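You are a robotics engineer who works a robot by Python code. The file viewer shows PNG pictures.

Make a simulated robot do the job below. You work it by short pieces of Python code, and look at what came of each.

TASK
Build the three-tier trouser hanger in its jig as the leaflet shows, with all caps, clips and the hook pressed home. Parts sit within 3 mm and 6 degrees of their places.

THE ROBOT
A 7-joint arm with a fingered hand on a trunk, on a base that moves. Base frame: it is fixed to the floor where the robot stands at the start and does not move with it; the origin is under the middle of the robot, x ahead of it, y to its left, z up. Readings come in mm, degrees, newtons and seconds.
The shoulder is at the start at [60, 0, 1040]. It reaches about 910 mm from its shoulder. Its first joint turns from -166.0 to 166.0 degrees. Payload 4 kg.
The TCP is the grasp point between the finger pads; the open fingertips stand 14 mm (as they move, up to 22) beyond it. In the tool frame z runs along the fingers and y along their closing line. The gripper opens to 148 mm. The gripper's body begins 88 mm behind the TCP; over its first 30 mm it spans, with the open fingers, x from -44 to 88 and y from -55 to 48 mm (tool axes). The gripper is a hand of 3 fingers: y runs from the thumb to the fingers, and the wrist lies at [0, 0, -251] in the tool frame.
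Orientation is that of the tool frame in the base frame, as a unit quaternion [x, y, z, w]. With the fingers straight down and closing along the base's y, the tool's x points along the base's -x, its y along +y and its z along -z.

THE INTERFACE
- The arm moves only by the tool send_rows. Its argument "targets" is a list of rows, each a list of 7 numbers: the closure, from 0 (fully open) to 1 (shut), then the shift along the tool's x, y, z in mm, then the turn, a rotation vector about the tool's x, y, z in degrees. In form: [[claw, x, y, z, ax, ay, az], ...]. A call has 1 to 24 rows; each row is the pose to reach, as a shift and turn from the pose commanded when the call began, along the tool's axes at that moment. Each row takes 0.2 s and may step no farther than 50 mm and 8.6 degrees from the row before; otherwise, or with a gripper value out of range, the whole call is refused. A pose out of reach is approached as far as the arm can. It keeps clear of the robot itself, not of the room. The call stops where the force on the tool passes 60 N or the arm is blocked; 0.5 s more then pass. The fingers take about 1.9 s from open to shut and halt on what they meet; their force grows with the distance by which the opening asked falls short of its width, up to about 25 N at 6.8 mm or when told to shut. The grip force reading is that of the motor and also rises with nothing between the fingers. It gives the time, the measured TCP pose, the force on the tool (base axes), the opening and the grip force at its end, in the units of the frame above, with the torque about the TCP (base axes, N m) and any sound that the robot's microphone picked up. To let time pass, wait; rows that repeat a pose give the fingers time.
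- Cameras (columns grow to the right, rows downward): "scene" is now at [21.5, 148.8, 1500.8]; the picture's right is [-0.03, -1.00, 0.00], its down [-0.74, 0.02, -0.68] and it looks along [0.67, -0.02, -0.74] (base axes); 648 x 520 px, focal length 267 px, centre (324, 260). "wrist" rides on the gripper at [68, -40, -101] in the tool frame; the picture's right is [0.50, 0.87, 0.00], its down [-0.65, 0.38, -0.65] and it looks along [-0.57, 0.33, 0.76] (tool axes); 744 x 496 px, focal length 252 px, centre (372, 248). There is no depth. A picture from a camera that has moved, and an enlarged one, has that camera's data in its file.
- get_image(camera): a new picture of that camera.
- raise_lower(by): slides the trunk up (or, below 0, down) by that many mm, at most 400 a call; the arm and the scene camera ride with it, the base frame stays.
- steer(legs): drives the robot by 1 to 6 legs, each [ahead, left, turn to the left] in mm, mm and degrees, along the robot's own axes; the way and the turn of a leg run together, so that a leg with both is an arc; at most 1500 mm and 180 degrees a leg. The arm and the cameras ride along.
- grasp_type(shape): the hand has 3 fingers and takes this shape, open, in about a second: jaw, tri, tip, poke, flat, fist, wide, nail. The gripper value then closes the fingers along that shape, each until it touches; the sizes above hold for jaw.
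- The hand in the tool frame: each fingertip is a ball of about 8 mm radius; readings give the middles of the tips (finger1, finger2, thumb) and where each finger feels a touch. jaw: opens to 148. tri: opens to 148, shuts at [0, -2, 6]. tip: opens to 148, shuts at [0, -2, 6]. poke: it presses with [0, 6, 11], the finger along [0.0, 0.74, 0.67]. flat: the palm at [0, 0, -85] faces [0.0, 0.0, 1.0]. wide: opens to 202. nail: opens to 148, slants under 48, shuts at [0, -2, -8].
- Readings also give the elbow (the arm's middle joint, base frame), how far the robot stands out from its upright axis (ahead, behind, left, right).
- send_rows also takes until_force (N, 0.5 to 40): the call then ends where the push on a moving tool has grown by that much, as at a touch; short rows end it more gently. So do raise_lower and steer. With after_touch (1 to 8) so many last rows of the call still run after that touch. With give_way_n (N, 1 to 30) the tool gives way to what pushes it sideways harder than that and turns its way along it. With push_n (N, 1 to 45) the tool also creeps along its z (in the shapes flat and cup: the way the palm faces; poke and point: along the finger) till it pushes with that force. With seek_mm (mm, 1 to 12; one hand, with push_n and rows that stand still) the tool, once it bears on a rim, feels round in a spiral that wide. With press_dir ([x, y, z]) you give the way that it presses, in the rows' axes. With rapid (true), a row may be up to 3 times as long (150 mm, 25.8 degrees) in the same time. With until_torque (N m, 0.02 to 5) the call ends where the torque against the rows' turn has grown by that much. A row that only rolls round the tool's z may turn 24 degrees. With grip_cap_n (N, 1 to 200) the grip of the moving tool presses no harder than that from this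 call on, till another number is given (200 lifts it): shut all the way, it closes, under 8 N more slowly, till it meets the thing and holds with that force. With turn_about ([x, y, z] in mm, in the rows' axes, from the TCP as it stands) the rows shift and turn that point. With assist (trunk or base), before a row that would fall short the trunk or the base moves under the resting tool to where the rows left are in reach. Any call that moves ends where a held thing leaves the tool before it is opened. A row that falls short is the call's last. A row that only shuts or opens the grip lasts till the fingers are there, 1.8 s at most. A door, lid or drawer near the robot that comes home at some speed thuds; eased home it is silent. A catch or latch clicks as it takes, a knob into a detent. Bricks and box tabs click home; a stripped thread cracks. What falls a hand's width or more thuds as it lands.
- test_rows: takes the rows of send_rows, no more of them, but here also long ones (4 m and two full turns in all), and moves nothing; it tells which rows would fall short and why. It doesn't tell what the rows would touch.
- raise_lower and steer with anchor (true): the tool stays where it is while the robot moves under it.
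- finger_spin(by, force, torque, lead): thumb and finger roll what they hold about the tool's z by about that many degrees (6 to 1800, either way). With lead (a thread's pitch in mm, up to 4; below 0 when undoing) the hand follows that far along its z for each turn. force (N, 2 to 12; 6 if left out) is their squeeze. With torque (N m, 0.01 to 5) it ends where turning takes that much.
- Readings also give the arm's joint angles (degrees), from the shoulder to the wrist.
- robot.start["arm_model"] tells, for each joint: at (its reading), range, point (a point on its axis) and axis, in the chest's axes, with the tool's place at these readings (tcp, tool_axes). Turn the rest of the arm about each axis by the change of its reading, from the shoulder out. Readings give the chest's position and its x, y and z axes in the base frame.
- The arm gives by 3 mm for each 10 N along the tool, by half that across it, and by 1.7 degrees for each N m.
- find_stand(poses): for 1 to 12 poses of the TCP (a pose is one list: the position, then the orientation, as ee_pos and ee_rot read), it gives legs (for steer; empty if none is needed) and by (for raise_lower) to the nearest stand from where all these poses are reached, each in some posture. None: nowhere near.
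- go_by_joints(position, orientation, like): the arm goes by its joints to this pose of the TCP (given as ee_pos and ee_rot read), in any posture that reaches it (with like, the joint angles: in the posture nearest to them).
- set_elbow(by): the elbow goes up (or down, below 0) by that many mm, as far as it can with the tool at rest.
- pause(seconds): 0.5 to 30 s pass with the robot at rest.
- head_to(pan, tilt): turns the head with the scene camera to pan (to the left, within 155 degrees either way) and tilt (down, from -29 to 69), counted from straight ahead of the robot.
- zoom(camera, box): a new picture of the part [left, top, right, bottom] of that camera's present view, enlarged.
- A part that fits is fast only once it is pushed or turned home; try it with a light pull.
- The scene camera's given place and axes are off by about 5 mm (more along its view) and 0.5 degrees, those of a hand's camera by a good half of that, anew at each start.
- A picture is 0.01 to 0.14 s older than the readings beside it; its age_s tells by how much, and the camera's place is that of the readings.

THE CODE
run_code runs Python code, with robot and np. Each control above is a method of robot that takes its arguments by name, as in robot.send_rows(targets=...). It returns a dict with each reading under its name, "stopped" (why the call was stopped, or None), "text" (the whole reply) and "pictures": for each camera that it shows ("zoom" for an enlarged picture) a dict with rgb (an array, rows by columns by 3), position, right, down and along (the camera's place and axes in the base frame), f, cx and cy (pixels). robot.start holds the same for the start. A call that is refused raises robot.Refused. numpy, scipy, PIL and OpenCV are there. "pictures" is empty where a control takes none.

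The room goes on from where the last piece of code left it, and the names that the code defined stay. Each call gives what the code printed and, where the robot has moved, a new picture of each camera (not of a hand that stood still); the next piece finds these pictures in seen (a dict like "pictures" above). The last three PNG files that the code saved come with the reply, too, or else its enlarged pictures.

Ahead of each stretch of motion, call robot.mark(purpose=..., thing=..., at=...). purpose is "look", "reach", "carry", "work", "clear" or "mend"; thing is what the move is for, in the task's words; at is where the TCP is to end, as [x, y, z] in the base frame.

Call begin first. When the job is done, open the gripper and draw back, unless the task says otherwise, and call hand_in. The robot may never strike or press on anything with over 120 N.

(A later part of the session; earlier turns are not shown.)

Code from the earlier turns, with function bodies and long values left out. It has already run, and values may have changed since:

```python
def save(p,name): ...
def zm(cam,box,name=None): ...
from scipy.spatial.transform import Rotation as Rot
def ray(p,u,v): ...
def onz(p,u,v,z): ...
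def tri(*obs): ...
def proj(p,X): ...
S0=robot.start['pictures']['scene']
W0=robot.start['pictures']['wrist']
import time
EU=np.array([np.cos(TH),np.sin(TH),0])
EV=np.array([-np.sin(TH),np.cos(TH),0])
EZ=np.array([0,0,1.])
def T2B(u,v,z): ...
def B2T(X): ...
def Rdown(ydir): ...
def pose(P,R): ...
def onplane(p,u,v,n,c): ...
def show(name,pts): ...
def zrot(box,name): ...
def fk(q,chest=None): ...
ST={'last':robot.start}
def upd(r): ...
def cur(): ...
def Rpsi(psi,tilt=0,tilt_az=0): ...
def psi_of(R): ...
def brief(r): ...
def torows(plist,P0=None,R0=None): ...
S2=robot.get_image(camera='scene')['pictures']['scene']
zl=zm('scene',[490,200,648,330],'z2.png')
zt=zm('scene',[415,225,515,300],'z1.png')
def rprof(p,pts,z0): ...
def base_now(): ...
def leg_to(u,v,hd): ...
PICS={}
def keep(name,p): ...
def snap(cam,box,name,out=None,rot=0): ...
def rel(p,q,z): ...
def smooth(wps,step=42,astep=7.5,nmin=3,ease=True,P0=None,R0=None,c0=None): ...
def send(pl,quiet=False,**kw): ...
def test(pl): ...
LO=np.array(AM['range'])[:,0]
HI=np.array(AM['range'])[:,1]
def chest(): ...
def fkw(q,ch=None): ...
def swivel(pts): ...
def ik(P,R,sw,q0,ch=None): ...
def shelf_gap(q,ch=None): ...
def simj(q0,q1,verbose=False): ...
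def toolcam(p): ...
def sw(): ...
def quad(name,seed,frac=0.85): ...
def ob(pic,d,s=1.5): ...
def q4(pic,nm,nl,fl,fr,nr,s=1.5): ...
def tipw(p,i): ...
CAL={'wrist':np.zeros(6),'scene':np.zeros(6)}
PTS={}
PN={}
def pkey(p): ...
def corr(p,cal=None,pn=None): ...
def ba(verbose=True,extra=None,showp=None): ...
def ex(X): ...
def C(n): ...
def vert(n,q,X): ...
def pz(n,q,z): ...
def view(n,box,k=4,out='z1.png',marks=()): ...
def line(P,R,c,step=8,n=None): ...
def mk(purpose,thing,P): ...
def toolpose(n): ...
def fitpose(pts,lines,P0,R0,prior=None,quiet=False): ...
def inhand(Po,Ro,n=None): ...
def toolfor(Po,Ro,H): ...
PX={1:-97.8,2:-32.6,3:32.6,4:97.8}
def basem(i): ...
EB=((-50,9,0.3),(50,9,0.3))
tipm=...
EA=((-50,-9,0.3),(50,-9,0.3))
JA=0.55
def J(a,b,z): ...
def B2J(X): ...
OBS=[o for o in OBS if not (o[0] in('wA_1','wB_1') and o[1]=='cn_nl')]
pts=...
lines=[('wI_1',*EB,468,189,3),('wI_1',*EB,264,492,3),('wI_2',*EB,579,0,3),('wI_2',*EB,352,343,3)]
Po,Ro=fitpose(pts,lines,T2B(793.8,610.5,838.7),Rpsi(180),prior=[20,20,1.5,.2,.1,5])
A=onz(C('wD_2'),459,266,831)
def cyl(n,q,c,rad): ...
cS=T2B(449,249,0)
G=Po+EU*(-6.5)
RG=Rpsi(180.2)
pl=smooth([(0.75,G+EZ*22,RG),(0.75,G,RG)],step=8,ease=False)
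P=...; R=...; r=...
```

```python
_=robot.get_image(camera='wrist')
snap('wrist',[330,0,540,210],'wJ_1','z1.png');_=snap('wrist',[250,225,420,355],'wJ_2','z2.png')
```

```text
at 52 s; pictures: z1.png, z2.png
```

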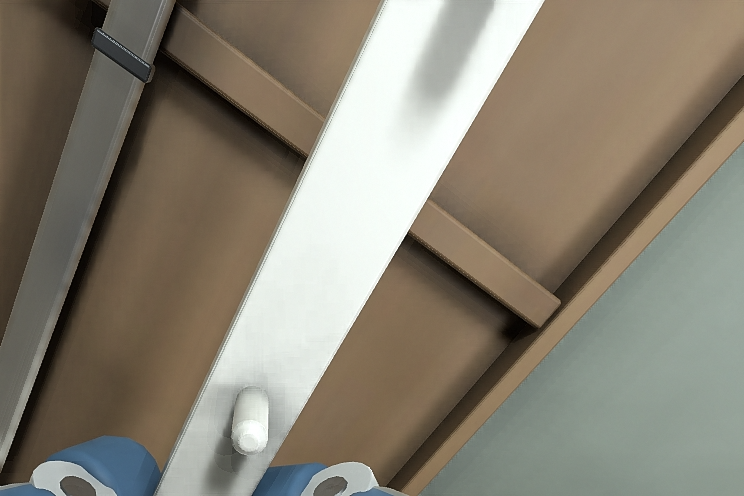

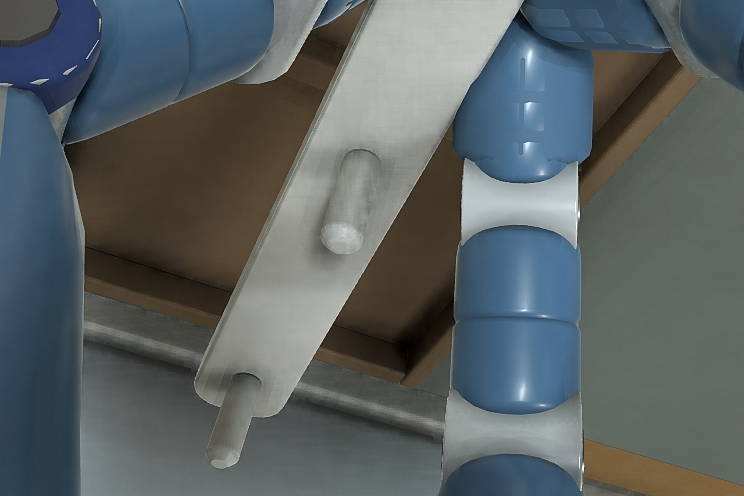

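```python
PICS['S0']=dict(S0,cam='scene');PICS['zl']=dict(zl,cam='scene');PICS['S2']=dict(S2,cam='scene');PICS['W0']=dict(W0,cam='wrist');PICS['zt']=dict(zt,cam='scene')
X,e=tri((C('S0'),480.3,197),(C('zl'),45,218),(C('zt'),532,209));print('top left',B2T(X),e)
X,e=tri((C('S0'),476.5,297),(C('wA_3'),65,331),(C('wB_3'),20,313),(C('W0'),270,194));print('bottom left',B2T(X),e)
Xb=X
# plane through the wrist camera and the left edge, cut at several heights along the board's slope
for q in [(259,279),(272,330),(288,400)]:
    o,d=ray(C('wA_full'),*q);n=T2B(-270,0,141);n/=np.linalg.norm(n);print(B2T(o+d*((Xb-o)@n)/(d@n)))
pl=smooth([(1,T2B(860,340,903),Rpsi(152)),(1,T2B(790,0,905),Rpsi(120)),(1,T2B(620,-270,903),Rpsi(96)),(1,T2B(526,-342,888),Rpsi(91,5,-90))],step=46)
print(len(pl));print(robot.test_rows(targets=torows(pl[::2]+pl[-1:]))['text'])
```

```text
top left [ 545.6 -416.3 1083.6] [0.03306723857071004, 0.2558543792960951, 0.2678422526054337]
bottom left [ 396.  -422.3  820. ] [4.433631585989317, 1.6761203099086304, 1.4631435080991002, 1.7700223033914453]
[ 395.5 -423.   819. ]
[ 439.8 -414.6  903.7]
[ 483.8 -412.1  988.1]
26
every row is in reach
fingertips at the last pose, as now bent (base frame): [[584.0, -215.0, 882.0], [599.0, -210.0, 881.0], [600.0, -240.0, 882.0]]
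at 52 s; pictures: scene, wrist
```

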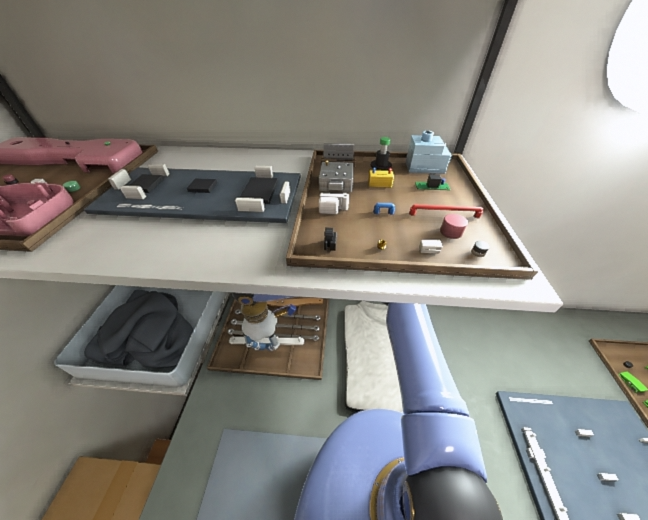

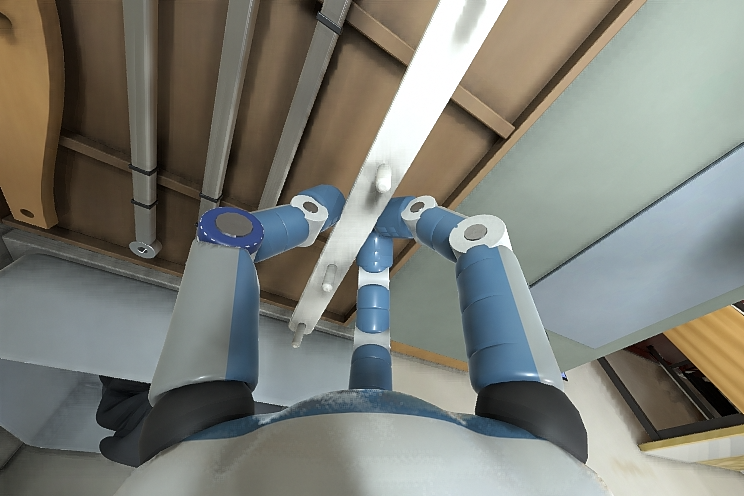

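```python
P,R=cur()
pts=[('wJ_1',tipm(3),250,441,2),('wJ_1',basem(3),252,402,3),('wJ_2',tipm(2),340,243,2),('wJ_2',basem(2),361,162,3),('wJ_2',tipm(1),220,463,2),('wJ_2',basem(1),246,382,3)]
lines=[('wJ_1',*EA,388,0,3),('wJ_1',*EA,166,492,3),('wJ_1',*EB,545,0,3),('wJ_1',*EB,408,232,3),('wJ_1',*EB,252,492,3),('wJ_2',*EA,377,0,3),('wJ_2',*EA,201,375,3),('wJ_2',*EB,450,130,3),('wJ_2',*EB,288,398,3)]
Po,Ro=fitpose(pts,lines,P,R);H=inhand(Po,Ro)
Pt,Rt=toolfor(J(0,-138,852.9),Rpsi(90+JA),H);print(B2T(Pt),B2T(Rt[:,2])*57.3)
assert B2T(Rt[:,2])[1]<-0.03
pl=smooth([(1,T2B(860,340,903),Rpsi(152)),(1,T2B(790,0,905),Rpsi(120)),(1,T2B(620,-270,903),Rpsi(96,3,-90)),(1,Pt+EZ*30+EV*3,Rt)],step=49.5,astep=8)
print(len(pl))
r=send(pl);sw()
_=robot.get_image(camera='wrist')
snap('wrist',[330,0,540,210],'wK_1','z1.png');_=snap('wrist',[250,225,420,355],'wK_2','z2.png');_=snap('wrist',[0,0,744,496],'wK_full')
```

```text
fit [ 0.7 -9.   4.1 -5.4 -1.3 -4.5] sd [0.7 0.3 0.9 0.8 0.4 0.1] res [-0.4  0.1  0.1  0.6  0.6 -0.1  1.1 -0.  -0.2  0.1  0.3  0.2 -0.3  2.8
 -0.2 -0.1 -0.7  0.4  0.8  0.3 -0.7]
in hand [ 0.7 -9.   4.1] [-5.4 -1.3 -4.5]
[ 527.  -345.5  856.1] [ -1.5  -5.3 -57. ]
25
t 57.6 stop: None | uvz [ 527.  -342.3  887.1] psi 86.2 zax [-1.6 -5.7] | F [-0.9  0.1 -1.1] Tq [-0.01, -0.02, 0.04] w 18.9 g 9.1
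   q [115.8, 80.7, 74.6, 73.2, -81.7, 75.3, -130.3] elbow [ 334.6  -66.  1193.8] chest [ 388.2  250.4 1149.3] tips [[10.2, 6.1, 3.4], [-6.2, 5.3, 4.6], [-0.2, -22.1, 6.1]]
   > touch: [[10.3, 0.6, 4.7], [-6.2, 0.8, 4.2], [-0.3, -18.2, 7.4]]
   > joints allow a turn about the tool's z of: [310.0, -40.0]
   swivel -72 shelf gap 257
at 58 s; pictures: scene, wrist, z1.png, z2.png
```

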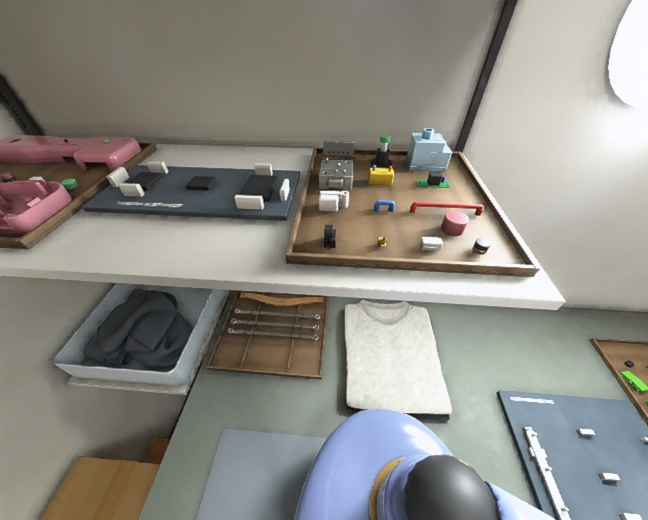

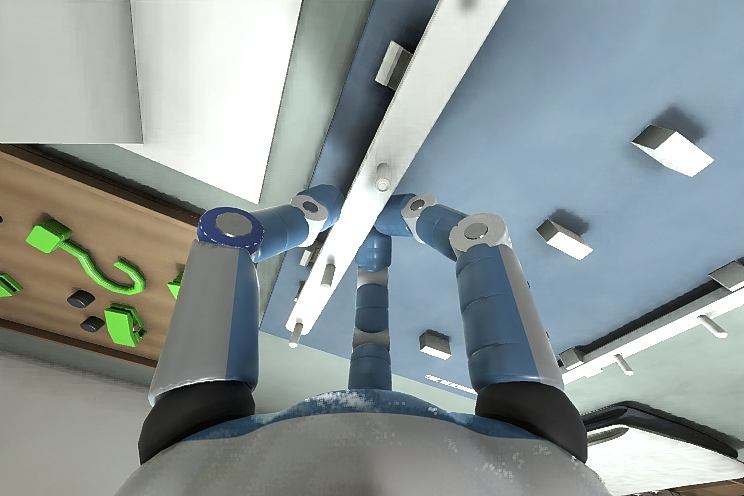

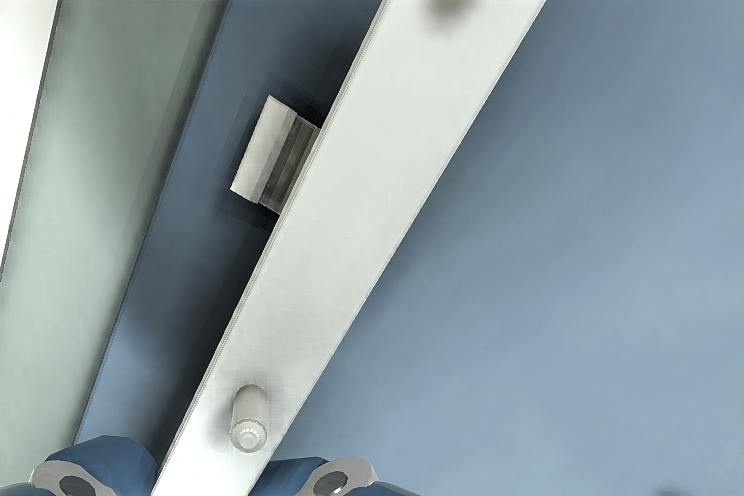

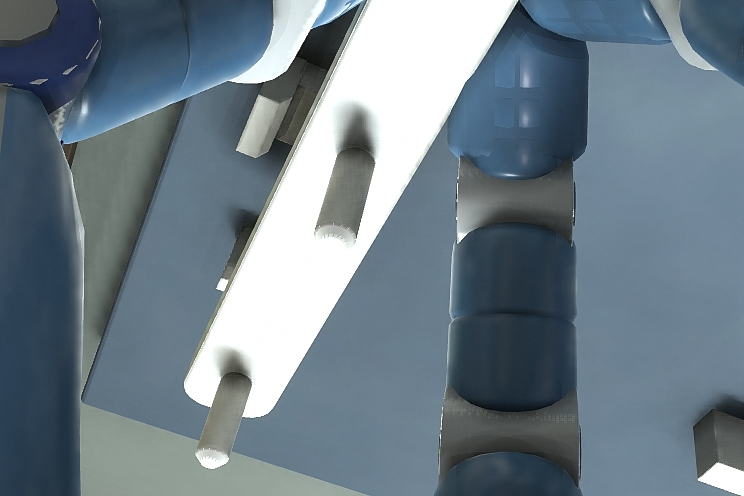

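```python
P,R=cur()
pts=[('wK_1',tipm(3),248,439,2),('wK_1',basem(3),250,400,3),('wK_2',tipm(2),333,241,2),('wK_2',basem(2),356,160,3),('wK_2',tipm(1),210,463,2),('wK_2',basem(1),236,382,3)]
lines=[('wK_1',*EA,388,0,3),('wK_1',*EA,280,220,3),('wK_1',*EA,160,480,3),('wK_1',*EB,546,0,3),('wK_1',*EB,400,245,3),('wK_1',*EB,256,484,3),('wK_2',*EA,369,0,3),('wK_2',*EA,193,375,3),('wK_2',*EB,444,125,3),('wK_2',*EB,280,395,3)]
Po,Ro=fitpose(pts,lines,P,R);H=inhand(Po,Ro)
def pj(n,q,z): return B2J(onz(C(n),*q,z))
print('near cradle outer',pj('wK_1',(269,95),851.3),pj('wK_1',(230,189),851.3),'far',pj('wK_2',(258,95),851.3),pj('wK_2',(236,150),851.3),'stop',pj('wK_2',(216,288),851.3))
print('left for comparison',[B2J(PTS[k]) for k in ('cn_nl','cn_fl','cf_fl','sf_fl','cn_nr','cn_fr','cf_fr','sf_fr')])
snap('wrist',[520,100,744,280],'wK_3','z1.png');snap('wrist',[555,250,744,390],'wK_4','z2.png');_=snap('wrist',[0,190,200,360],'wK_5','z3.png')
```

```text
fit [  0.2 -10.4   3.7  -5.1  -1.2  -3.9] sd [0.6 0.3 0.8 0.8 0.4 0.1] res [-0.3 -0.2  0.1  0.3  0.3  0.3  0.4  0.  -0.1  0.   0.6 -0.1  0.  -0.7
  0.7  0.1  0.3  0.1  0.4  1.5 -0.2 -0.8]
in hand [  0.2 -10.4   3.7] [-5.1 -1.2 -3.9]
near cradle outer [ -73.2 -154.9  851.3] [ -57.2 -154.9  851.3] far [  57.7 -154.9  851.3] [  73.5 -154.8  851.3] stop [ 116.6 -147.3  851.3]
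left for comparison [array([-73. , 153.4, 851.3]), array([-56.8, 153.5, 850.9]), array([ 72.8, 153.4, 852.1]), array([116.1, 146.1, 851.8]), array([-72.9, 122.2, 851.2]), array([-56.8, 122.1, 850.5]), array([ 73.4, 122.4, 851.4]), array([116.1, 129.9, 851.8])]
at 58 s; pictures: z1.png, z2.png, z3.png
```

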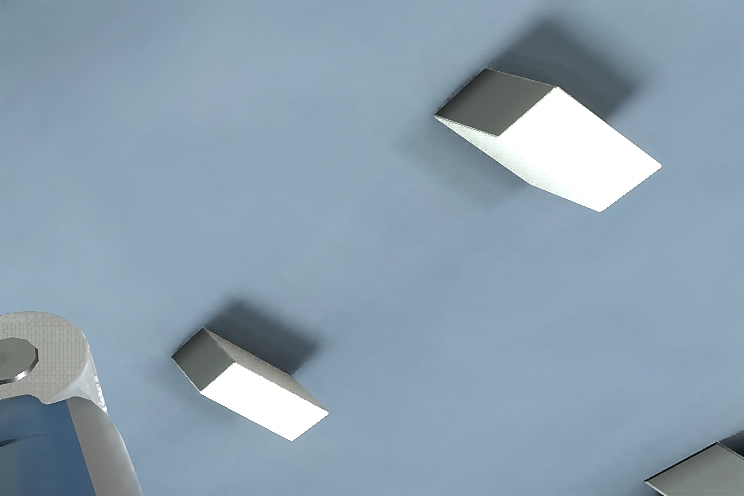

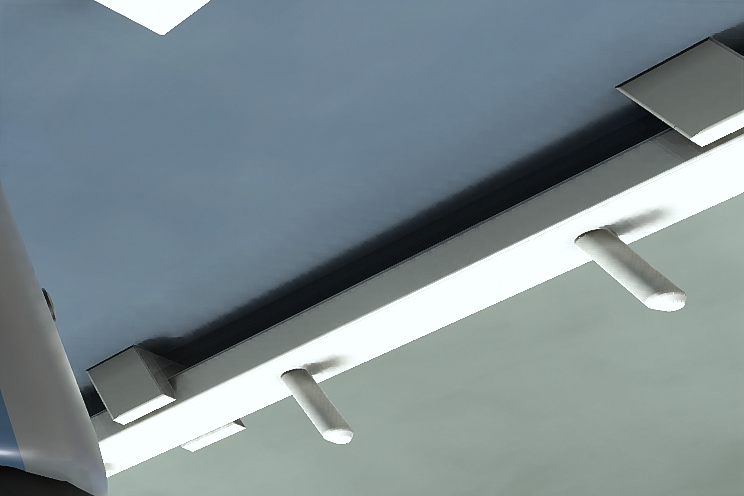

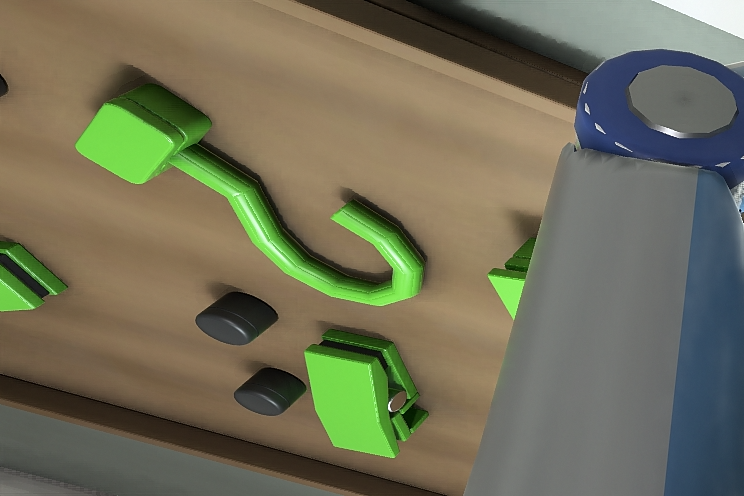

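```python
Pt,Rt=toolfor(J(0.2,-139.3,852.9),Rpsi(90+JA),H);print(B2T(Pt))
mk('carry','second side rail',Pt)
pl=smooth([(1,Pt+EZ*16,Rt)],step=8,astep=3,ease=False,nmin=2)+[(1,Pt+EZ*h,Rt) for h in (12,8,5,2.5,0.5,-1,-2.5)]
r=send(pl,until_force=3)
P,R=cur();print('rail now',B2J(P+R@H[0]))
snap('wrist',[360,10,520,150],'wL_1','z1.png');_=snap('wrist',[255,250,365,355],'wL_2','z2.png')
```

```text
[ 526.7 -345.4  855.6]
t 60.4 stop: stopped in row 9: the force on the tool changed by as much as was asked; the commanded pose now lies on the row's line, as far along as the tool got | uvz [ 527.2 -346.5  854.3] psi 86.2 zax [-1.1 -5.2] | F [-0.5  0.9  1.5] Tq [-0.01, 0.0, -0.01] w 18.4 g 9.4
   q [114.5, 83.4, 72.3, 70.7, -82.1, 72.8, -131.4] elbow [ 337.9  -70.  1177.6] chest [ 388.3  250.5 1149.3] tips [[9.4, 6.3, 3.1], [-6.2, 5.3, 4.6], [-0.2, -22.1, 6.1]]
   > touch: [[10.2, -0.4, 4.5], [-5.2, 2.2, 7.1], [-0.1, -17.7, 5.9]]
   > joints allow a turn about the tool's z of: [310.0, -40.0]
   > stopped in row 9: the force on the tool changed by as much as was asked; the commanded pose now lies on the row's line, as far along as the tool got
rail now [   0.7 -140.4  851.6]
at 60 s; pictures: scene, wrist, z1.png, z2.png
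```

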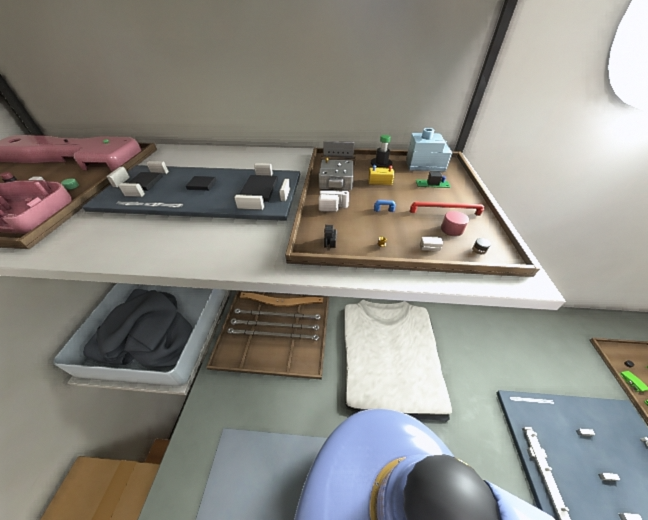

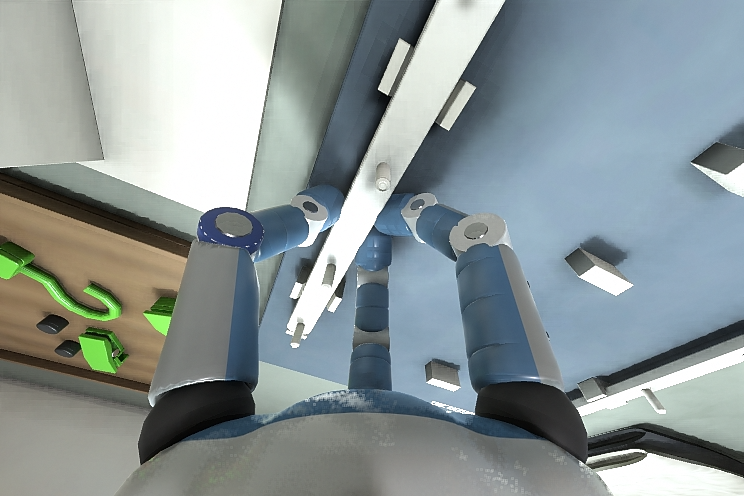

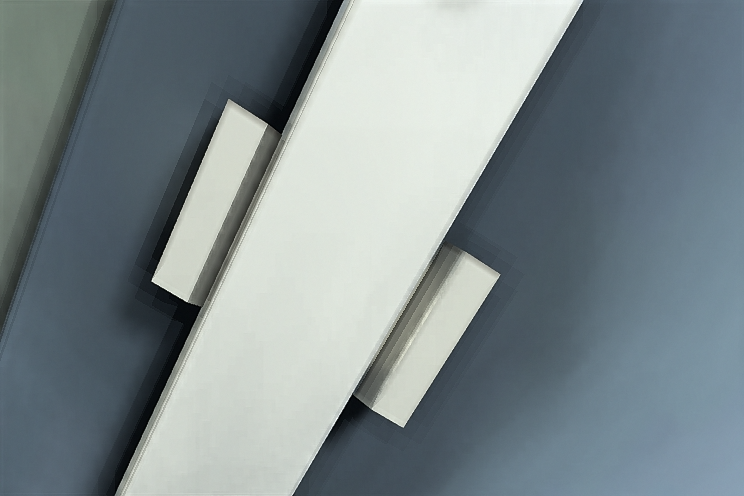

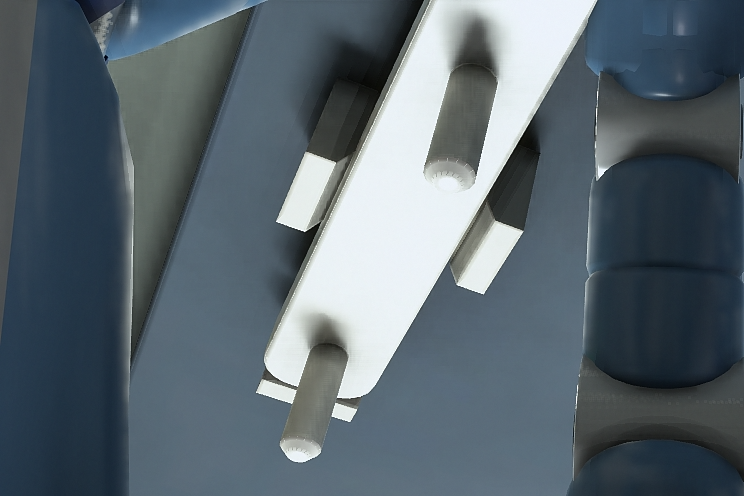

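```python
P,R=cur()
mk('clear','second side rail',P+EZ*45)
r=send([(0.76,P,R),(0.76,P+EZ*8,R),(0.76,P+EZ*26+EV*1,R),(0.76,P+EZ*46+EV*4,R)])
_=robot.get_image(camera='wrist')
snap('wrist',[330,0,540,200],'wM_1','z1.png');snap('wrist',[255,200,375,330],'wM_2','z2.png');_=snap('wrist',[500,70,744,370],'wM_3','z3.png')
for i in (1,2,3,4):
    X=J(-PX[i],-139,869.9);print(i,proj(C('wM_1'),X),proj(C('wM_2'),X),proj(C('wM_3'),J(-PX[i],138,869.9)))
```

```text
t 62.5 stop: None | uvz [ 527.2 -341.5  900.4] psi 86.2 zax [-1.  -5.2] | F [ 0.1 -0.4 -0.2] Tq [0.03, 0.03, 0.02] w 35.8 g 0.0
   q [115.4, 78.7, 73.8, 72.5, -78.5, 75.4, -131.3] elbow [ 338.8  -65.9 1206.7] chest [ 388.3  250.3 1149.3] tips [[22.8, 12.5, 5.7], [-23.4, 12.6, 6.6], [-0.2, -25.8, 6.5]]
   > joints allow a turn about the tool's z of: [360.0, -40.0]
1 [ 58.7 724.7] [347.8 351.9] [436.9 516.8]
2 [128.7 581.7] [455.4 131.9] [539.1 471. ]
3 [238.8 356.7] [ 624.8 -214.3] [681.4 407.3]
4 [437.4 -49.4] [ 930.4 -839. ] [893.3 312.5]
at 62 s; pictures: scene, wrist, z1.png, z2.png, z3.png
```

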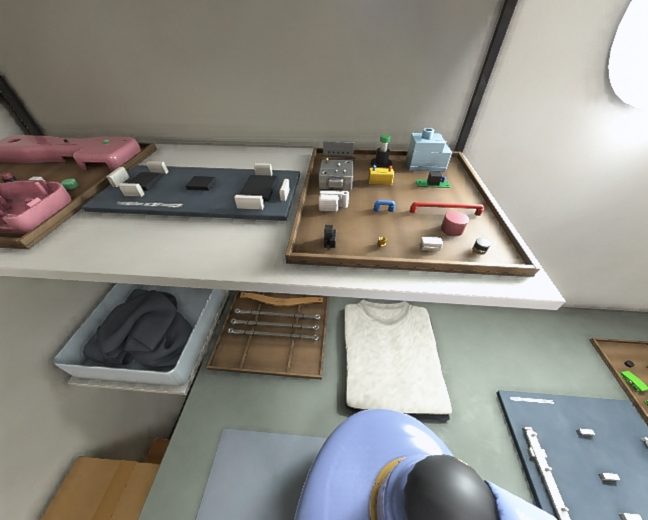

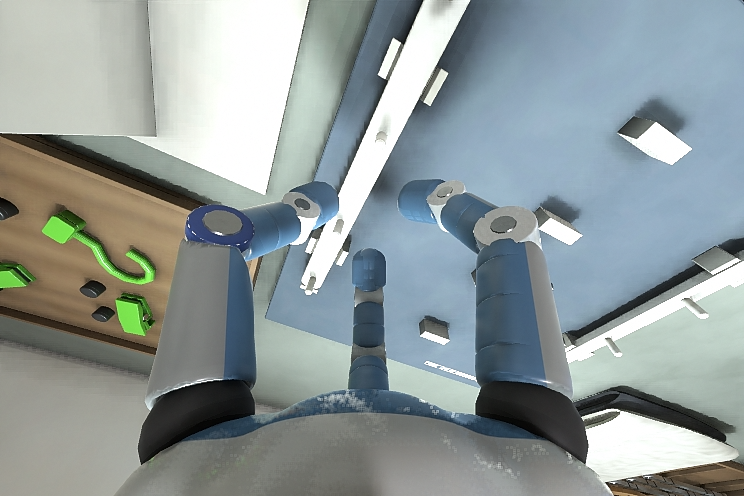

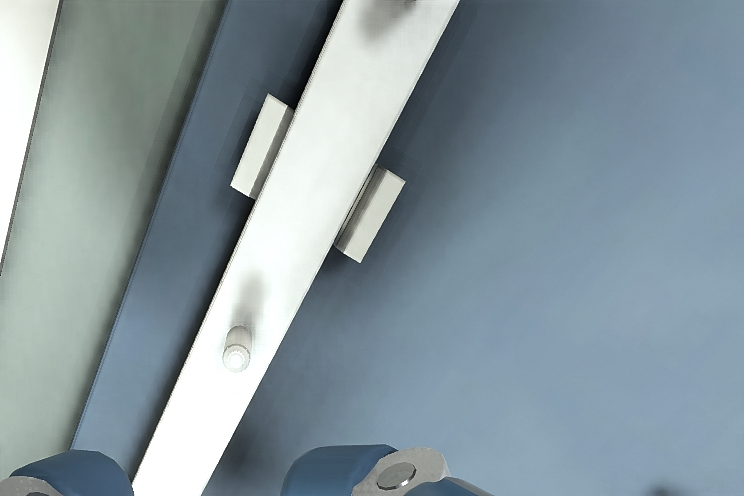

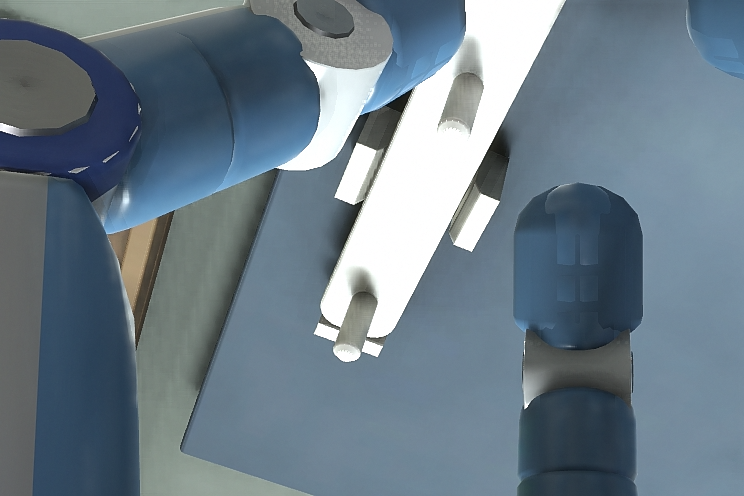

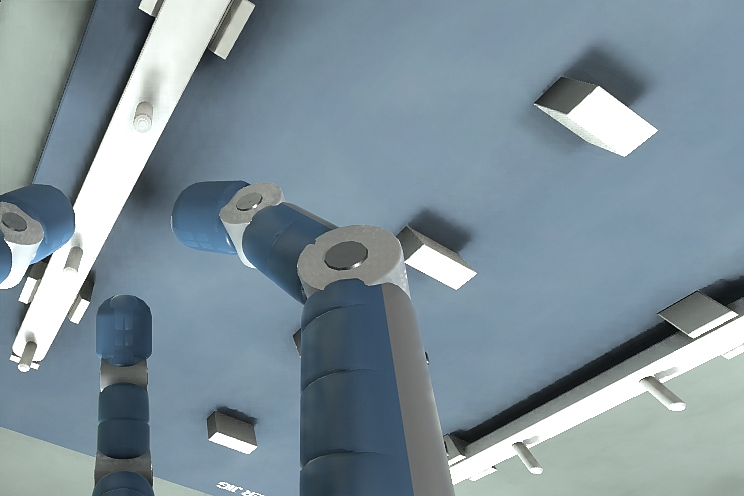

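```python
ob('wM_1',{'R1':(236,360),'dn_nr':(268,93),'dn_fr':(230,186),'dn_nl':(405,181),'dn_fl':(360,263)},2)
ob('wM_2',{'R2':(452,132),'R3':(345,354),'df_fr':(335,197),'df_fl':(471,252)},2)
ob('wL_2',{'R2':(448,180),'R3':(298,453),'df_fr':(276,222),'df_fl':(484,294)},2.5)
ob('wL_1',{'dn_nr':(228,99),'dn_fr':(151,281),'dn_nl':(500,274),'dn_fl':(403,428)},2)
ob('wK_1',{'dn_nr':(269,95),'dn_fr':(230,189)},2);ob('wK_2',{'df_fr':(236,150)},2)
ob('wK_4',{'L1':(671,303),'L2':(343,438)},2.5);ob('wM_3',{'L1':(679,407),'L2':(537,471),'s3nl':(477,273),'s3fl':(457,290)},1.5)
q4('wK_3','s2',(661,166),(601,212),(498,136),(556,86),2);q4('wK_3','s3',(328,412),(292,441),(200,392),(235,361),2);q4('wM_3','s2',(657,130),(623,156),(566,115),(598,85))
def ex(X):
    out=[]
    for g,s in (([n for n in X if n[0]=='s' and n[1] in '123'],.2),([n for n in X if n[0]=='r' and n[2]=='p'],.2),([n for n in X if n[0] in 'LR'],.25),([n for n in X if n[:3] in('cn_','cf_','dn_','df_')],.25)):
        z=np.array([X[n][2] for n in g]);out.append((z-z.mean())/s)
    return np.concatenate(out)
t0=time.time();ba(extra=ex,verbose=False);print(time.time()-t0)
for k in sorted(PTS):
    if k[0] in 'LRdc' or k[:2] in('s2','s3'): print(k,B2J(PTS[k]))
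for n in ('wK_1','wL_1','wM_1','wH_1'): print(n,np.round(PN[pkey(PICS[n])],2).tolist())
for q1,q2 in [((77,257),(584,296)),((95,200),(589,236)),((119,138),(596,173)),((155,42),(609,73))]:
    A,B=pz('sA_tray',q1,840.7),pz('sA_tray',q2,840.7);print(A,B,np.linalg.norm(A-B))
print('marks',[pz('sA_tray',q,840.7) for q in [(166,262),(217,266),(440,284),(492,288)]])
```

```text
wrist [0.45, -0.72, 1.64, 0.02, 0.04, 0.98] sd [0.6, 0.64, 0.87, 0.13, 0.13, 0.17]
scene [2.48, 1.96, 7.65, 0.31, -0.09, 0.17] sd [2.09, 1.75, 1.43, 0.11, 0.14, 0.08]
rms 13.385369607787045
  big wA_3 s2nl [ -5.7 -12. ]
  big wA_3 s2fl [-5.8 -8.6]
  big wA_3 s2fr [-12.4 -13.2]
  big wA_3 s2nr [-18.5 -13.9]
  big wB_3 s2nl [ -7.7 -12.6]
  big wB_3 s2fl [-6.8 -9.2]
  big wB_3 s2fr [-13.9 -13. ]
  big wB_3 s2nr [-21.6 -14.2]
  big zw s2nl [ 8.9 -2.7]
  big zw s2fl [ 6.3 -2.7]
  big zw s2fr [10.1 -4.9]
  big zw s2nr [10.6 -8.1]
  big sC_2 s3fr [-0.6  5.6]
  big sC_2 s3nr [-1.   3.9]
  big sC_2 s2fl [-0.8 11.5]
  big sC_2 s2fr [ 1.  24.3]
  big zj s1fr [-4.  -1.8]
  big zj s2nl [-0.9  5.6]
  big zj s2fr [-2.3  7.5]
  big zj s2nr [ 0.  10.2]
  big zj jig_fl [ 4.1 -3.3]
  big zw jig_fl [-10.5  -0.5]
  big sC_2 cf_nr [-0.7 -7.1]
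  big sC_2 cf_fr [-0.  -5.8]
  big sC_2 cf_fl [ 0.9 -7.4]
  big sC_2 sf_fl [ 2.9 -5.5]
  big sF cf_fl [-1.5 -4.1]
  big sF sf_fl [ 3.4 -3.1]
  big wH_1 L1 [-43.4 121.2]
  big wH_2 L2 [-2.4 11.2]
  big wG_2 L2 [-6.7  5.5]
  big wG_2 L3 [ -2.1 -10.9]
  big sH L3 [ -7.2 -10.3]
  big wM_1 dn_nr [-4.9 -9.9]
  big wM_1 dn_fr [-3.8 -6.6]
  big wM_1 dn_nl [  1.1 -15.6]
  big wM_1 dn_fl [  1.5 -11.3]
  big wM_2 R2 [11.8  4.3]
  big wM_2 R3 [19.4  3.1]
  big wM_2 df_fl [15.7 -2.2]
  big wL_2 R2 [-3.8 -6.2]
  big wL_2 R3 [-3.4 -4.1]
  big wL_2 df_fr [-21.3   3.5]
  big wL_1 dn_nr [1.9 4.5]
  big wL_1 dn_fr [-0.6  4.6]
  big wK_1 dn_nr [  -1.3 -133.4]
  big wK_1 dn_fr [   4.1 -105.4]
  big wK_2 df_fr [ 56.1 -27.5]
  big wK_4 L1 [ 207.8 -165.8]
  big wK_4 L2 [ 299.7 -198.8]
  big wM_3 L2 [ 52.5 -30.5]
  big wM_3 s3nl [-52.7  65.5]
  big wM_3 s3fl [-49.5  61.3]
  big wK_3 s2nl [-5.2  0.5]
  big wK_3 s2fl [-8.8  3.3]
  big wK_3 s2fr [-7.3 16.7]
  big wK_3 s3nl [ 2.4 19.4]
  big wK_3 s3fl [ 5.7 18.2]
  big wK_3 s3fr [ 0.1 38.8]
  big wK_3 s3nr [-3.7 41.1]
  big wM_3 s2nl [-72.9  92.2]
  big wM_3 s2fl [-69.2  86.8]
  big wM_3 s2fr [-61.4  92.1]
  big wM_3 s2nr [-63.6  93.8]
  big wA_3 [485.  -60.3 993.1] [9.1 6.8]
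  big wB_3 [498.9 -57.1 947.2] [ 9.8 -6. ]
20.5034236907959
L1 [  3. 143. 863.]
L2 [ 38.7 137.  862.1]
L3 [ 99.7 135.4 864.1]
R2 [  45.  -143.   863.3]
R3 [ 113.4 -147.   863.3]
cf_fl [ 71.4 151.5 850.3]
cf_fr [ 70.9 120.7 850.2]
cf_nr [ 55.  120.7 850.2]
cn_fl [-57.8 154.  850. ]
cn_fr [-58.5 122.8 850. ]
cn_nl [-73.7 154.3 850.2]
cn_nr [-74.4 123.1 850. ]
df_fl [  82.7 -129.5  850.1]
df_fr [  82.2 -163.3  850.1]
dn_fl [ -49.  -121.6  850.2]
dn_fr [ -50.6 -153.   850.1]
dn_nl [ -65.3 -120.7  850.1]
dn_nr [ -66.8 -151.9  850. ]
s2fl [-38.2  21.9 856.2]
s2fr [-42.3  -6.2 856.1]
s2nl [-48.3  23.2 856.4]
s2nr [-53.8  -6.4 856.2]
s3fl [ 29.7  17.5 855.2]
s3fr [ 29.  -11.1 855.3]
s3nl [ 20.   17.9 855.4]
s3nr [ 19.3 -10.4 855.6]
wK_1 [25.95, 0.28, -0.04, 1.41, -0.11, -9.67]
wL_1 [6.6, -0.31, 0.95, 0.03, -0.1, -2.33]
wM_1 [7.92, 0.06, -0.56, -0.36, -1.11, -4.29]
wH_1 [-0.83, 0.13, -0.28, -0.03, 0.51, 0.02]
[840.2 746.7 840.7] [840.  470.7 840.7] 275.92532421114447
[875.7 748.5 840.7] [876.  471.9 840.7] 276.61236115449793
[917.  748.1 840.7] [916.4 472.2 840.7] 275.8987748713497
[986.6 748.1 840.7] [986.3 471.6 840.7] 276.50428008200424
marks [array([841.3, 697.7, 840.7]), array([841.2, 669.6, 840.7]), array([840.6, 548.1, 840.7]), array([840.6, 520.1, 840.7])]
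at 62 s; pictures: none, as the robot has not moved
```

```python
def relabel(o):
    if o[0] in ('wK_3','wM_3') and o[1][0]=='s': return (o[0],'s'+str(int(o[1][1])-1)+o[1][2:])+o[2:]
    return o
OBS=[relabel(o) for o in OBS]
PN.clear();PTS.clear();CAL['wrist']=np.array([1.25,-0.82,0.19,-0.12,0.31,0.04]);CAL['scene']=np.array([3.19,1.96,8.99,0.37,-0.18,-0.06])
ba(extra=ex,verbose=False)
for k in sorted(PTS):
    if k[0] in 'LRdc' or k[:2] in('s1','s2','s3'): print(k,B2J(PTS[k]))
for n in ('wK_1','wL_1','wM_1','wH_1'): print(n,np.round(PN[pkey(PICS[n])],2).tolist())
for q1,q2 in [((77,257),(584,296)),((95,200),(589,236)),((119,138),(596,173)),((155,42),(609,73))]:
    A,B=pz('sA_tray',q1,840.7),pz('sA_tray',q2,840.7);print(A,B,np.linalg.norm(A-B))
print('marks',[pz('sA_tray',q,840.7) for q in [(166,262),(217,266),(440,284),(492,288)]])
print(B2T(PTS['e2l']),B2T(PTS['e3l']))
```

```text
wrist [1.47, -0.88, 0.34, -0.11, 0.23, 0.05] sd [0.41, 0.6, 0.82, 0.1, 0.09, 0.09]
scene [2.8, 2.13, 9.24, 0.38, -0.15, -0.07] sd [1.8, 1.57, 1.29, 0.1, 0.12, 0.06]
rms 0.3923419060166062
  big wF_1 cn_fr [1.1 4.3]
L1 [-31.9 137.  869. ]
L2 [ 33.  137.4 868.9]
L3 [ 97.9 137.6 869. ]
R2 [  33.1 -139.   869. ]
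R3 [  98.8 -139.   868.9]
cf_fl [ 73.2 153.2 851.3]
cf_fr [ 73.4 122.3 851.2]
cf_nr [ 57.1 122.1 851.3]
cn_fl [-56.9 153.3 851.2]
cn_fr [-57.  122.1 851.2]
cn_nl [-73.  153.4 851.2]
cn_nr [-73.  122.1 851.3]
df_fl [  73.9 -122.9  851.2]
df_fr [  73.7 -154.3  851.2]
dn_fl [ -57.  -122.7  851.2]
dn_fr [ -57.1 -154.1  851.2]
dn_nl [ -73.1 -122.8  851.2]
dn_nr [ -73.1 -154.1  851.2]
s1fl [-92.6  14.6 852.4]
s1fr [-93.  -15.2 852.4]
s1nl [-102.2   14.8  852.4]
s1nr [-102.5  -15.1  852.3]
s2fl [-27.7  14.9 852.4]
s2fr [-27.8 -15.4 852.4]
s2nl [-37.4  14.6 852.3]
s2nr [-37.4 -15.2 852.3]
s3fl [ 37.4  14.7 852.4]
s3fr [ 37.3 -15.3 852.3]
s3nl [ 27.5  14.8 852.4]
s3nr [ 27.5 -15.1 852.4]
wK_1 [-0.05, 0.65, -0.09, -0.01, -0.08, -0.02]
wL_1 [0.33, -0.48, 0.36, 0.03, -0.04, -0.03]
wM_1 [-0.12, 0.21, -0.46, -0.03, 0.05, 0.0]
wH_1 [0.39, 0.31, -0.22, -0.03, -0.01, 0.09]
[839.3 746.6 840.7] [840.5 471.2 840.7] 275.35502599652955
[874.8 748.6 840.7] [876.5 472.5 840.7] 276.0492050280833
[916.  748.3 840.7] [916.8 473.  840.7] 275.3475804762107
[985.5 748.7 840.7] [986.6 472.7 840.7] 275.9714045329091
marks [array([840.6, 697.8, 840.7]), array([840.7, 669.7, 840.7]), array([840.7, 548.4, 840.7]), array([840.8, 520.5, 840.7])]
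[876.1 748.9 840.2] [916.  748.6 840.4]
at 62 s; pictures: none, as the robot has not moved
```

```python
G=T2B(844.5,609,842.5)
mk('reach','first rod',G)
pl=smooth([(0.78,T2B(620,-255,908),Rpsi(70)),(0.78,T2B(800,20,908),Rpsi(35)),(0.78,T2B(875,340,903),Rpsi(10)),(0.78,T2B(844.5,609,876),Rpsi(0.2))],step=49.5,astep=8)
print(len(pl));print(robot.test_rows(targets=torows(pl[:24]))['text'])
r=send(pl);sw()
_=robot.get_image(camera='wrist')
snap('wrist',[330,0,540,210],'wN_1','z1.png');_=snap('wrist',[240,205,400,335],'wN_2','z2.png')
```

```text
24
every row is in reach
fingertips at the last pose, as now bent (base frame): [[693.0, 805.0, 874.0], [703.0, 761.0, 873.0], [660.0, 774.0, 874.0]]
t 66.9 stop: stopped in row 21: the arm was blocked; the commanded pose is now the measured one | uvz [870.2 414.8 901.7] psi 7.2 zax [-0.4 -0.4] | F [ 0.2 -0.8  0.4] Tq [-0.02, -0.02, 0.02] w 32.5 g 0.1
   q [25.9, 67.2, 70.9, 105.9, -71.3, 67.2, 64.8] elbow [ 746.5  140.6 1271. ] chest [ 387.9  248.3 1150.3] tips [[20.8, 11.8, 6.3], [-21.2, 11.9, 6.4], [-0.9, -24.2, 6.4]]
   > joints allow a turn about the tool's z of: [210.0, -240.0]
   > the forearm leant on something, up to 18 N
   > stops so far: 1
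   > stopped in row 21: the arm was blocked; the commanded pose is now the measured one
   swivel -61 shelf gap 76
at 67 s; pictures: scene, wrist, z1.png, z2.png
```

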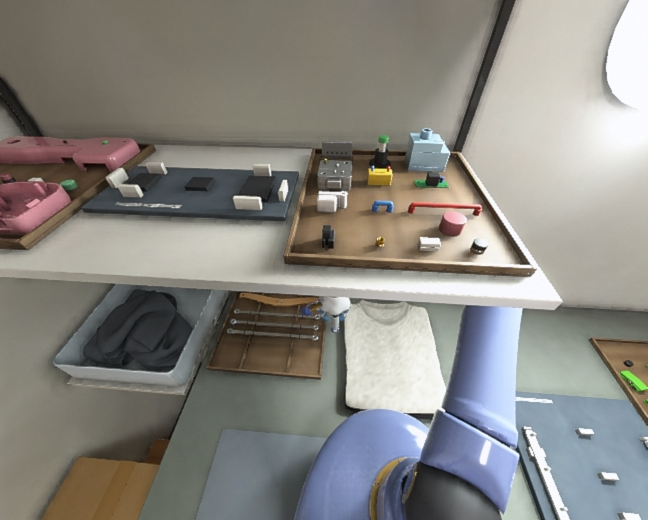

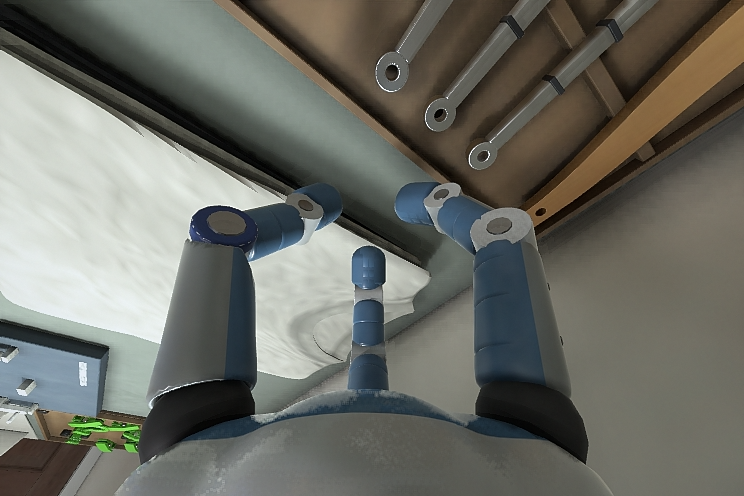

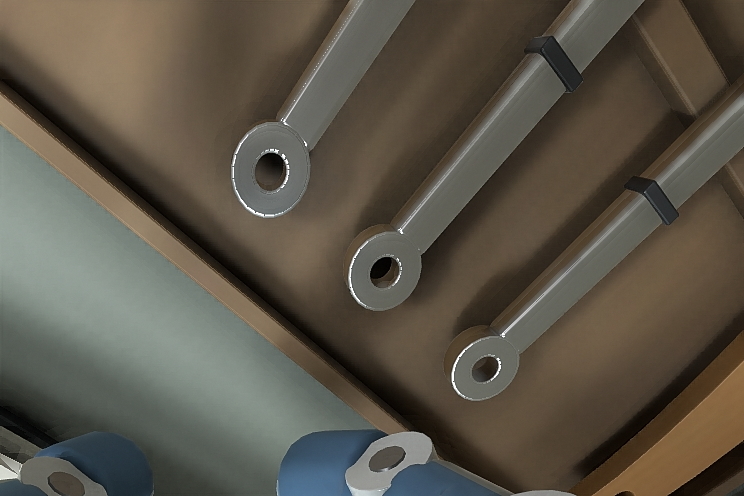

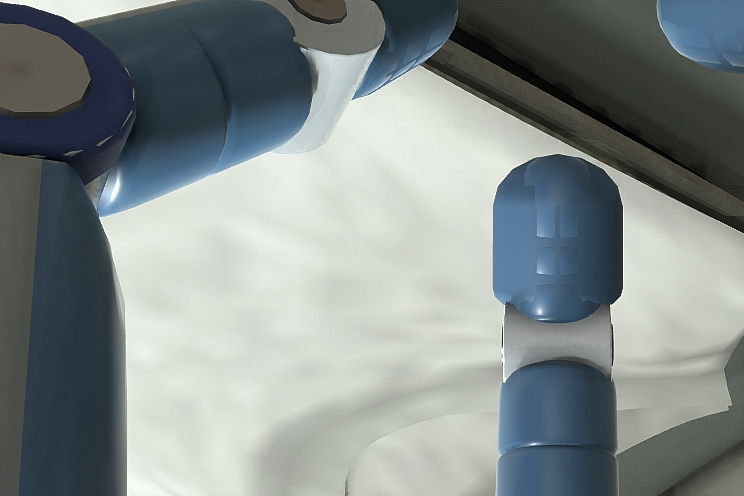

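```python
qhit=np.array(ST['last']['joint angles'])
mk('mend','elbow clear of the shelf',cur()[0])
r=upd(robot.set_elbow(by=-85));brief(r);sw()
snap('scene',[0,100,600,330],'shelf2','z1.png')
def jac(q,ch=None):
    p,R,_=fkw(q,ch);Jm=np.zeros((6,7))
    for i in range(7):
        d=np.zeros(7);d[i]=0.01;p2,R2,_=fkw(q+d,ch)
        Jm[:3,i]=(p2-p)/0.01;Jm[3:,i]=Rot.from_matrix(R2@R.T).as_rotvec(degrees=True)/0.01
    return p,R,Jm
def simik(q,pl,w=np.ones(7),k=0,qref=None,sub=2,ch=None):
    q=np.array(q,float);out=[];p0,R0,_=fkw(q,ch)
    for c_,P,R in pl:
        for s_ in range(sub):
            p,Rr,Jm=jac(q,ch);e=np.concatenate([P-p,Rot.from_matrix(R@Rr.T).as_rotvec(degrees=True)])/(sub-s_)
            Wi=np.diag(1/w);Jp=Wi@Jm.T@np.linalg.inv(Jm@Wi@Jm.T);dq=Jp@e
            if k: dq+=(np.eye(7)-Jp@Jm)@(Wi@(qref-q))*k/sub
            q=q+dq
        out.append(q.copy())
    return out
def path_from(q,wps,**kw):
    p,R,_=fkw(np.array(q,float));return smooth([(0,T2B(*w[:3]),Rpsi(*w[3:])) for w in wps],P0=p,R0=R,c0=0,**kw)
DATA=[([-65.5,-35.4,-91.6,122.0,-40.3,63.5,-95.8],[(440,-130,1000,0)],42,-28.1),
([148.2,61.0,81.7,122.0,-68.2,68.8,-32.8],[(700,-150,925,60),(900,-10,905,115)],42,-74),
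([72.0,78.9,78.9,88.9,-78.9,79.6,-99.8],[(905,300,905,150),(790,560,900,177),(750,606,893,180)],42,-77),
([-0.9,80.6,81.2,102.8,-82.6,79.2,-78.2],[(850,340,903,150),(760,40,903,112),(527,-70,890,91)],44,-69),
([139.7,68.6,80.2,139.7,-91.0,68.5,-89.3],[(760,40,905,112),(850,340,903,150),(788,609,880,180)],44,-77),
([-0.6,82.4,80.9,96.6,-83.5,80.0,-83.8],[(860,340,903,152),(790,0,905,120),(620,-270,903,96,3,-90),(527,-342,887,86,5.5,-105)],49,-72),
([115.4,78.7,73.8,72.5,-78.5,75.4,-131.3],[(620,-255,908,70),(800,20,908,35),(875,340,903,10),(870,415,902,7)],49,-61)]
DP=[path_from(d[0],d[1],step=d[2]) for d in DATA]
for d,pl in zip(DATA,DP):
    qs=simik(d[0],pl);print('start %.0f'%swivel(fkw(np.array(d[0]))[2]),'model %.1f'%swivel(fkw(qs[-1])[2]),'seen',d[3])
```

```text
t 67.9 stop: None | uvz [869.8 417.5 901.4] psi 7.4 zax [-0.4 -0.2] | F [ 0.4 -0.4  0. ] Tq [0.04, 0.0, 0.0] w 32.5 g 0.0
   q [29.6, 82.7, 84.9, 106.0, -84.0, 83.4, 68.2] elbow [ 760.4  116.4 1184.3] chest [ 388.5  250.1 1147.5] tips [[20.8, 11.8, 6.3], [-21.2, 11.9, 6.4], [-0.9, -24.2, 6.4]]
   > the forearm leant on something, up to 14 N
   > stops so far: 1
   swivel -81 shelf gap 161
start -39 model -28.2 seen -28.1
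start -61 model -74.5 seen -74
start -74 model -77.3 seen -77
start -77 model -69.4 seen -69
start -67 model -77.6 seen -77
start -78 model -73.7 seen -72
start -70 model -59.0 seen -61
at 68 s; pictures: scene, wrist, z1.png
```

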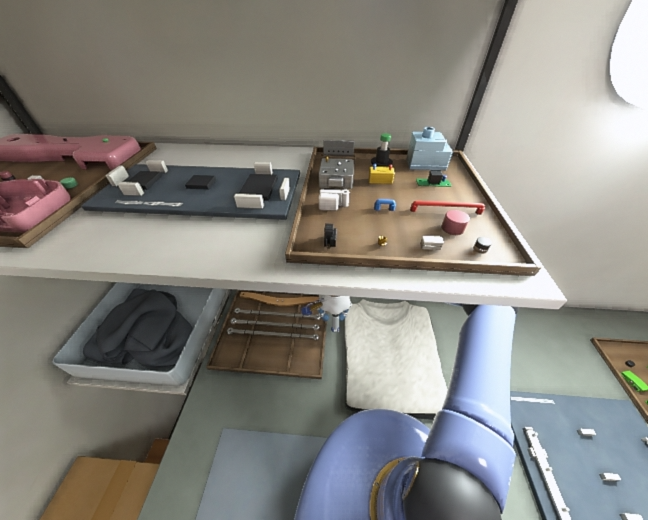

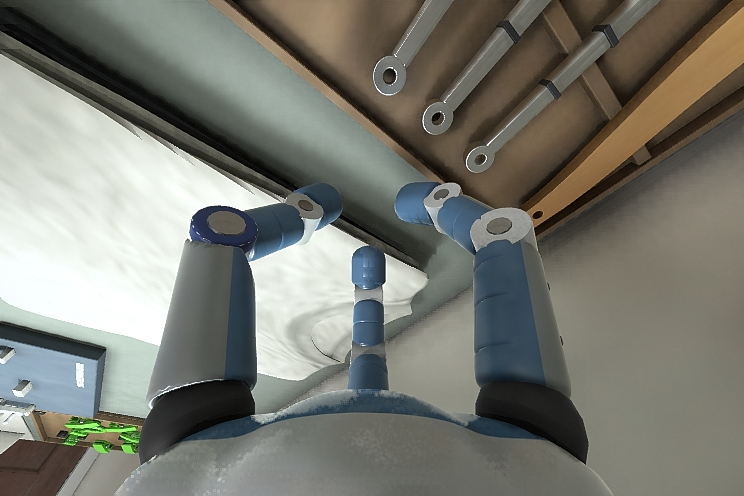

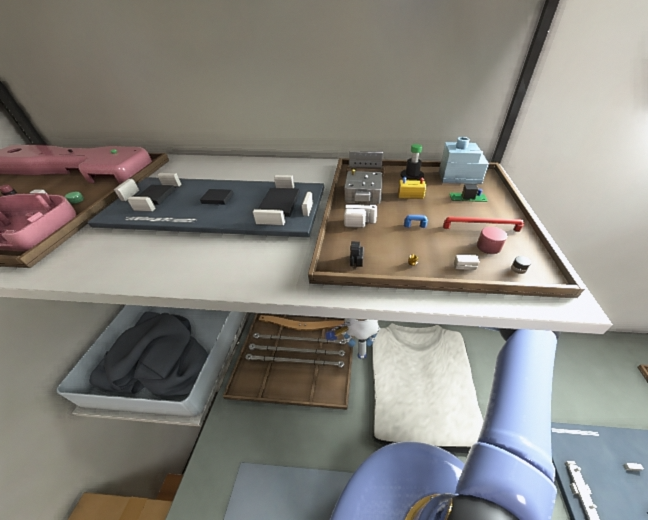

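```python
def check(pl,need=115,quiet=False):
    q0=np.array(ST['last']['joint angles']);p0,R0,_=fkw(q0);P0,Rm=cur()
    qs=simik(q0,[(c_,P+(p0-P0),R) for c_,P,R in pl]);g=[shelf_gap(q) for q in qs];Q=np.array(qs)
    marg=np.minimum(Q-LO,HI-Q).min(axis=0)
    ok=min(g)>=need and marg.min()>2
    if not quiet or not ok: print('rows',len(pl),'min gap %.0f'%min(g),'end swivel %.0f'%swivel(fkw(qs[-1])[2]),'end q',qs[-1],'margins',marg,'OK' if ok else 'NOT OK')
    return ok
def go(pl,**kw):
    assert check(pl)
    r=send(pl,**kw);sw();return r
print([pz('wN_1',q,840.5) for q in [(270,171),(385,272),(487,370)]])
mk('reach','first rod',G)
r=go(smooth([(0.78,T2B(844.5,609,874),Rpsi(0.2))]))
_=robot.get_image(camera='wrist')
snap('wrist',[330,0,540,210],'wO_1','z1.png');_=snap('wrist',[240,205,400,335],'wO_2','z2.png')
```

```text
[array([841. , 471.8, 840.5]), array([877. , 473.4, 840.5]), array([917.4, 473.7, 840.5])]
rows 7 min gap 160 end swivel -82 end q [ -1.1  86.4  82.2  85.2 -85.7  82.6  85.5] margins [137.   31.6  62.4  42.   78.3  31.7  86.5] OK
t 69.7 stop: None | uvz [842.3 608.  872.9] psi 0.2 zax [-0.1  0.1] | F [-0.2 -0.2  0.2] Tq [0.03, -0.02, 0.03] w 32.5 g 0.0
   q [-0.9, 85.9, 82.3, 85.7, -85.3, 82.6, 85.7] elbow [ 783.   292.1 1166.3] chest [ 389.4  250.5 1143.7] tips [[20.8, 11.8, 6.3], [-21.2, 11.9, 6.4], [-0.9, -24.2, 6.4]]
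   > joints allow a turn about the tool's z of: [90.0, -250.0]
   > stops so far: 1
   swivel -82 shelf gap 182
at 70 s; pictures: scene, wrist, z1.png, z2.png
```

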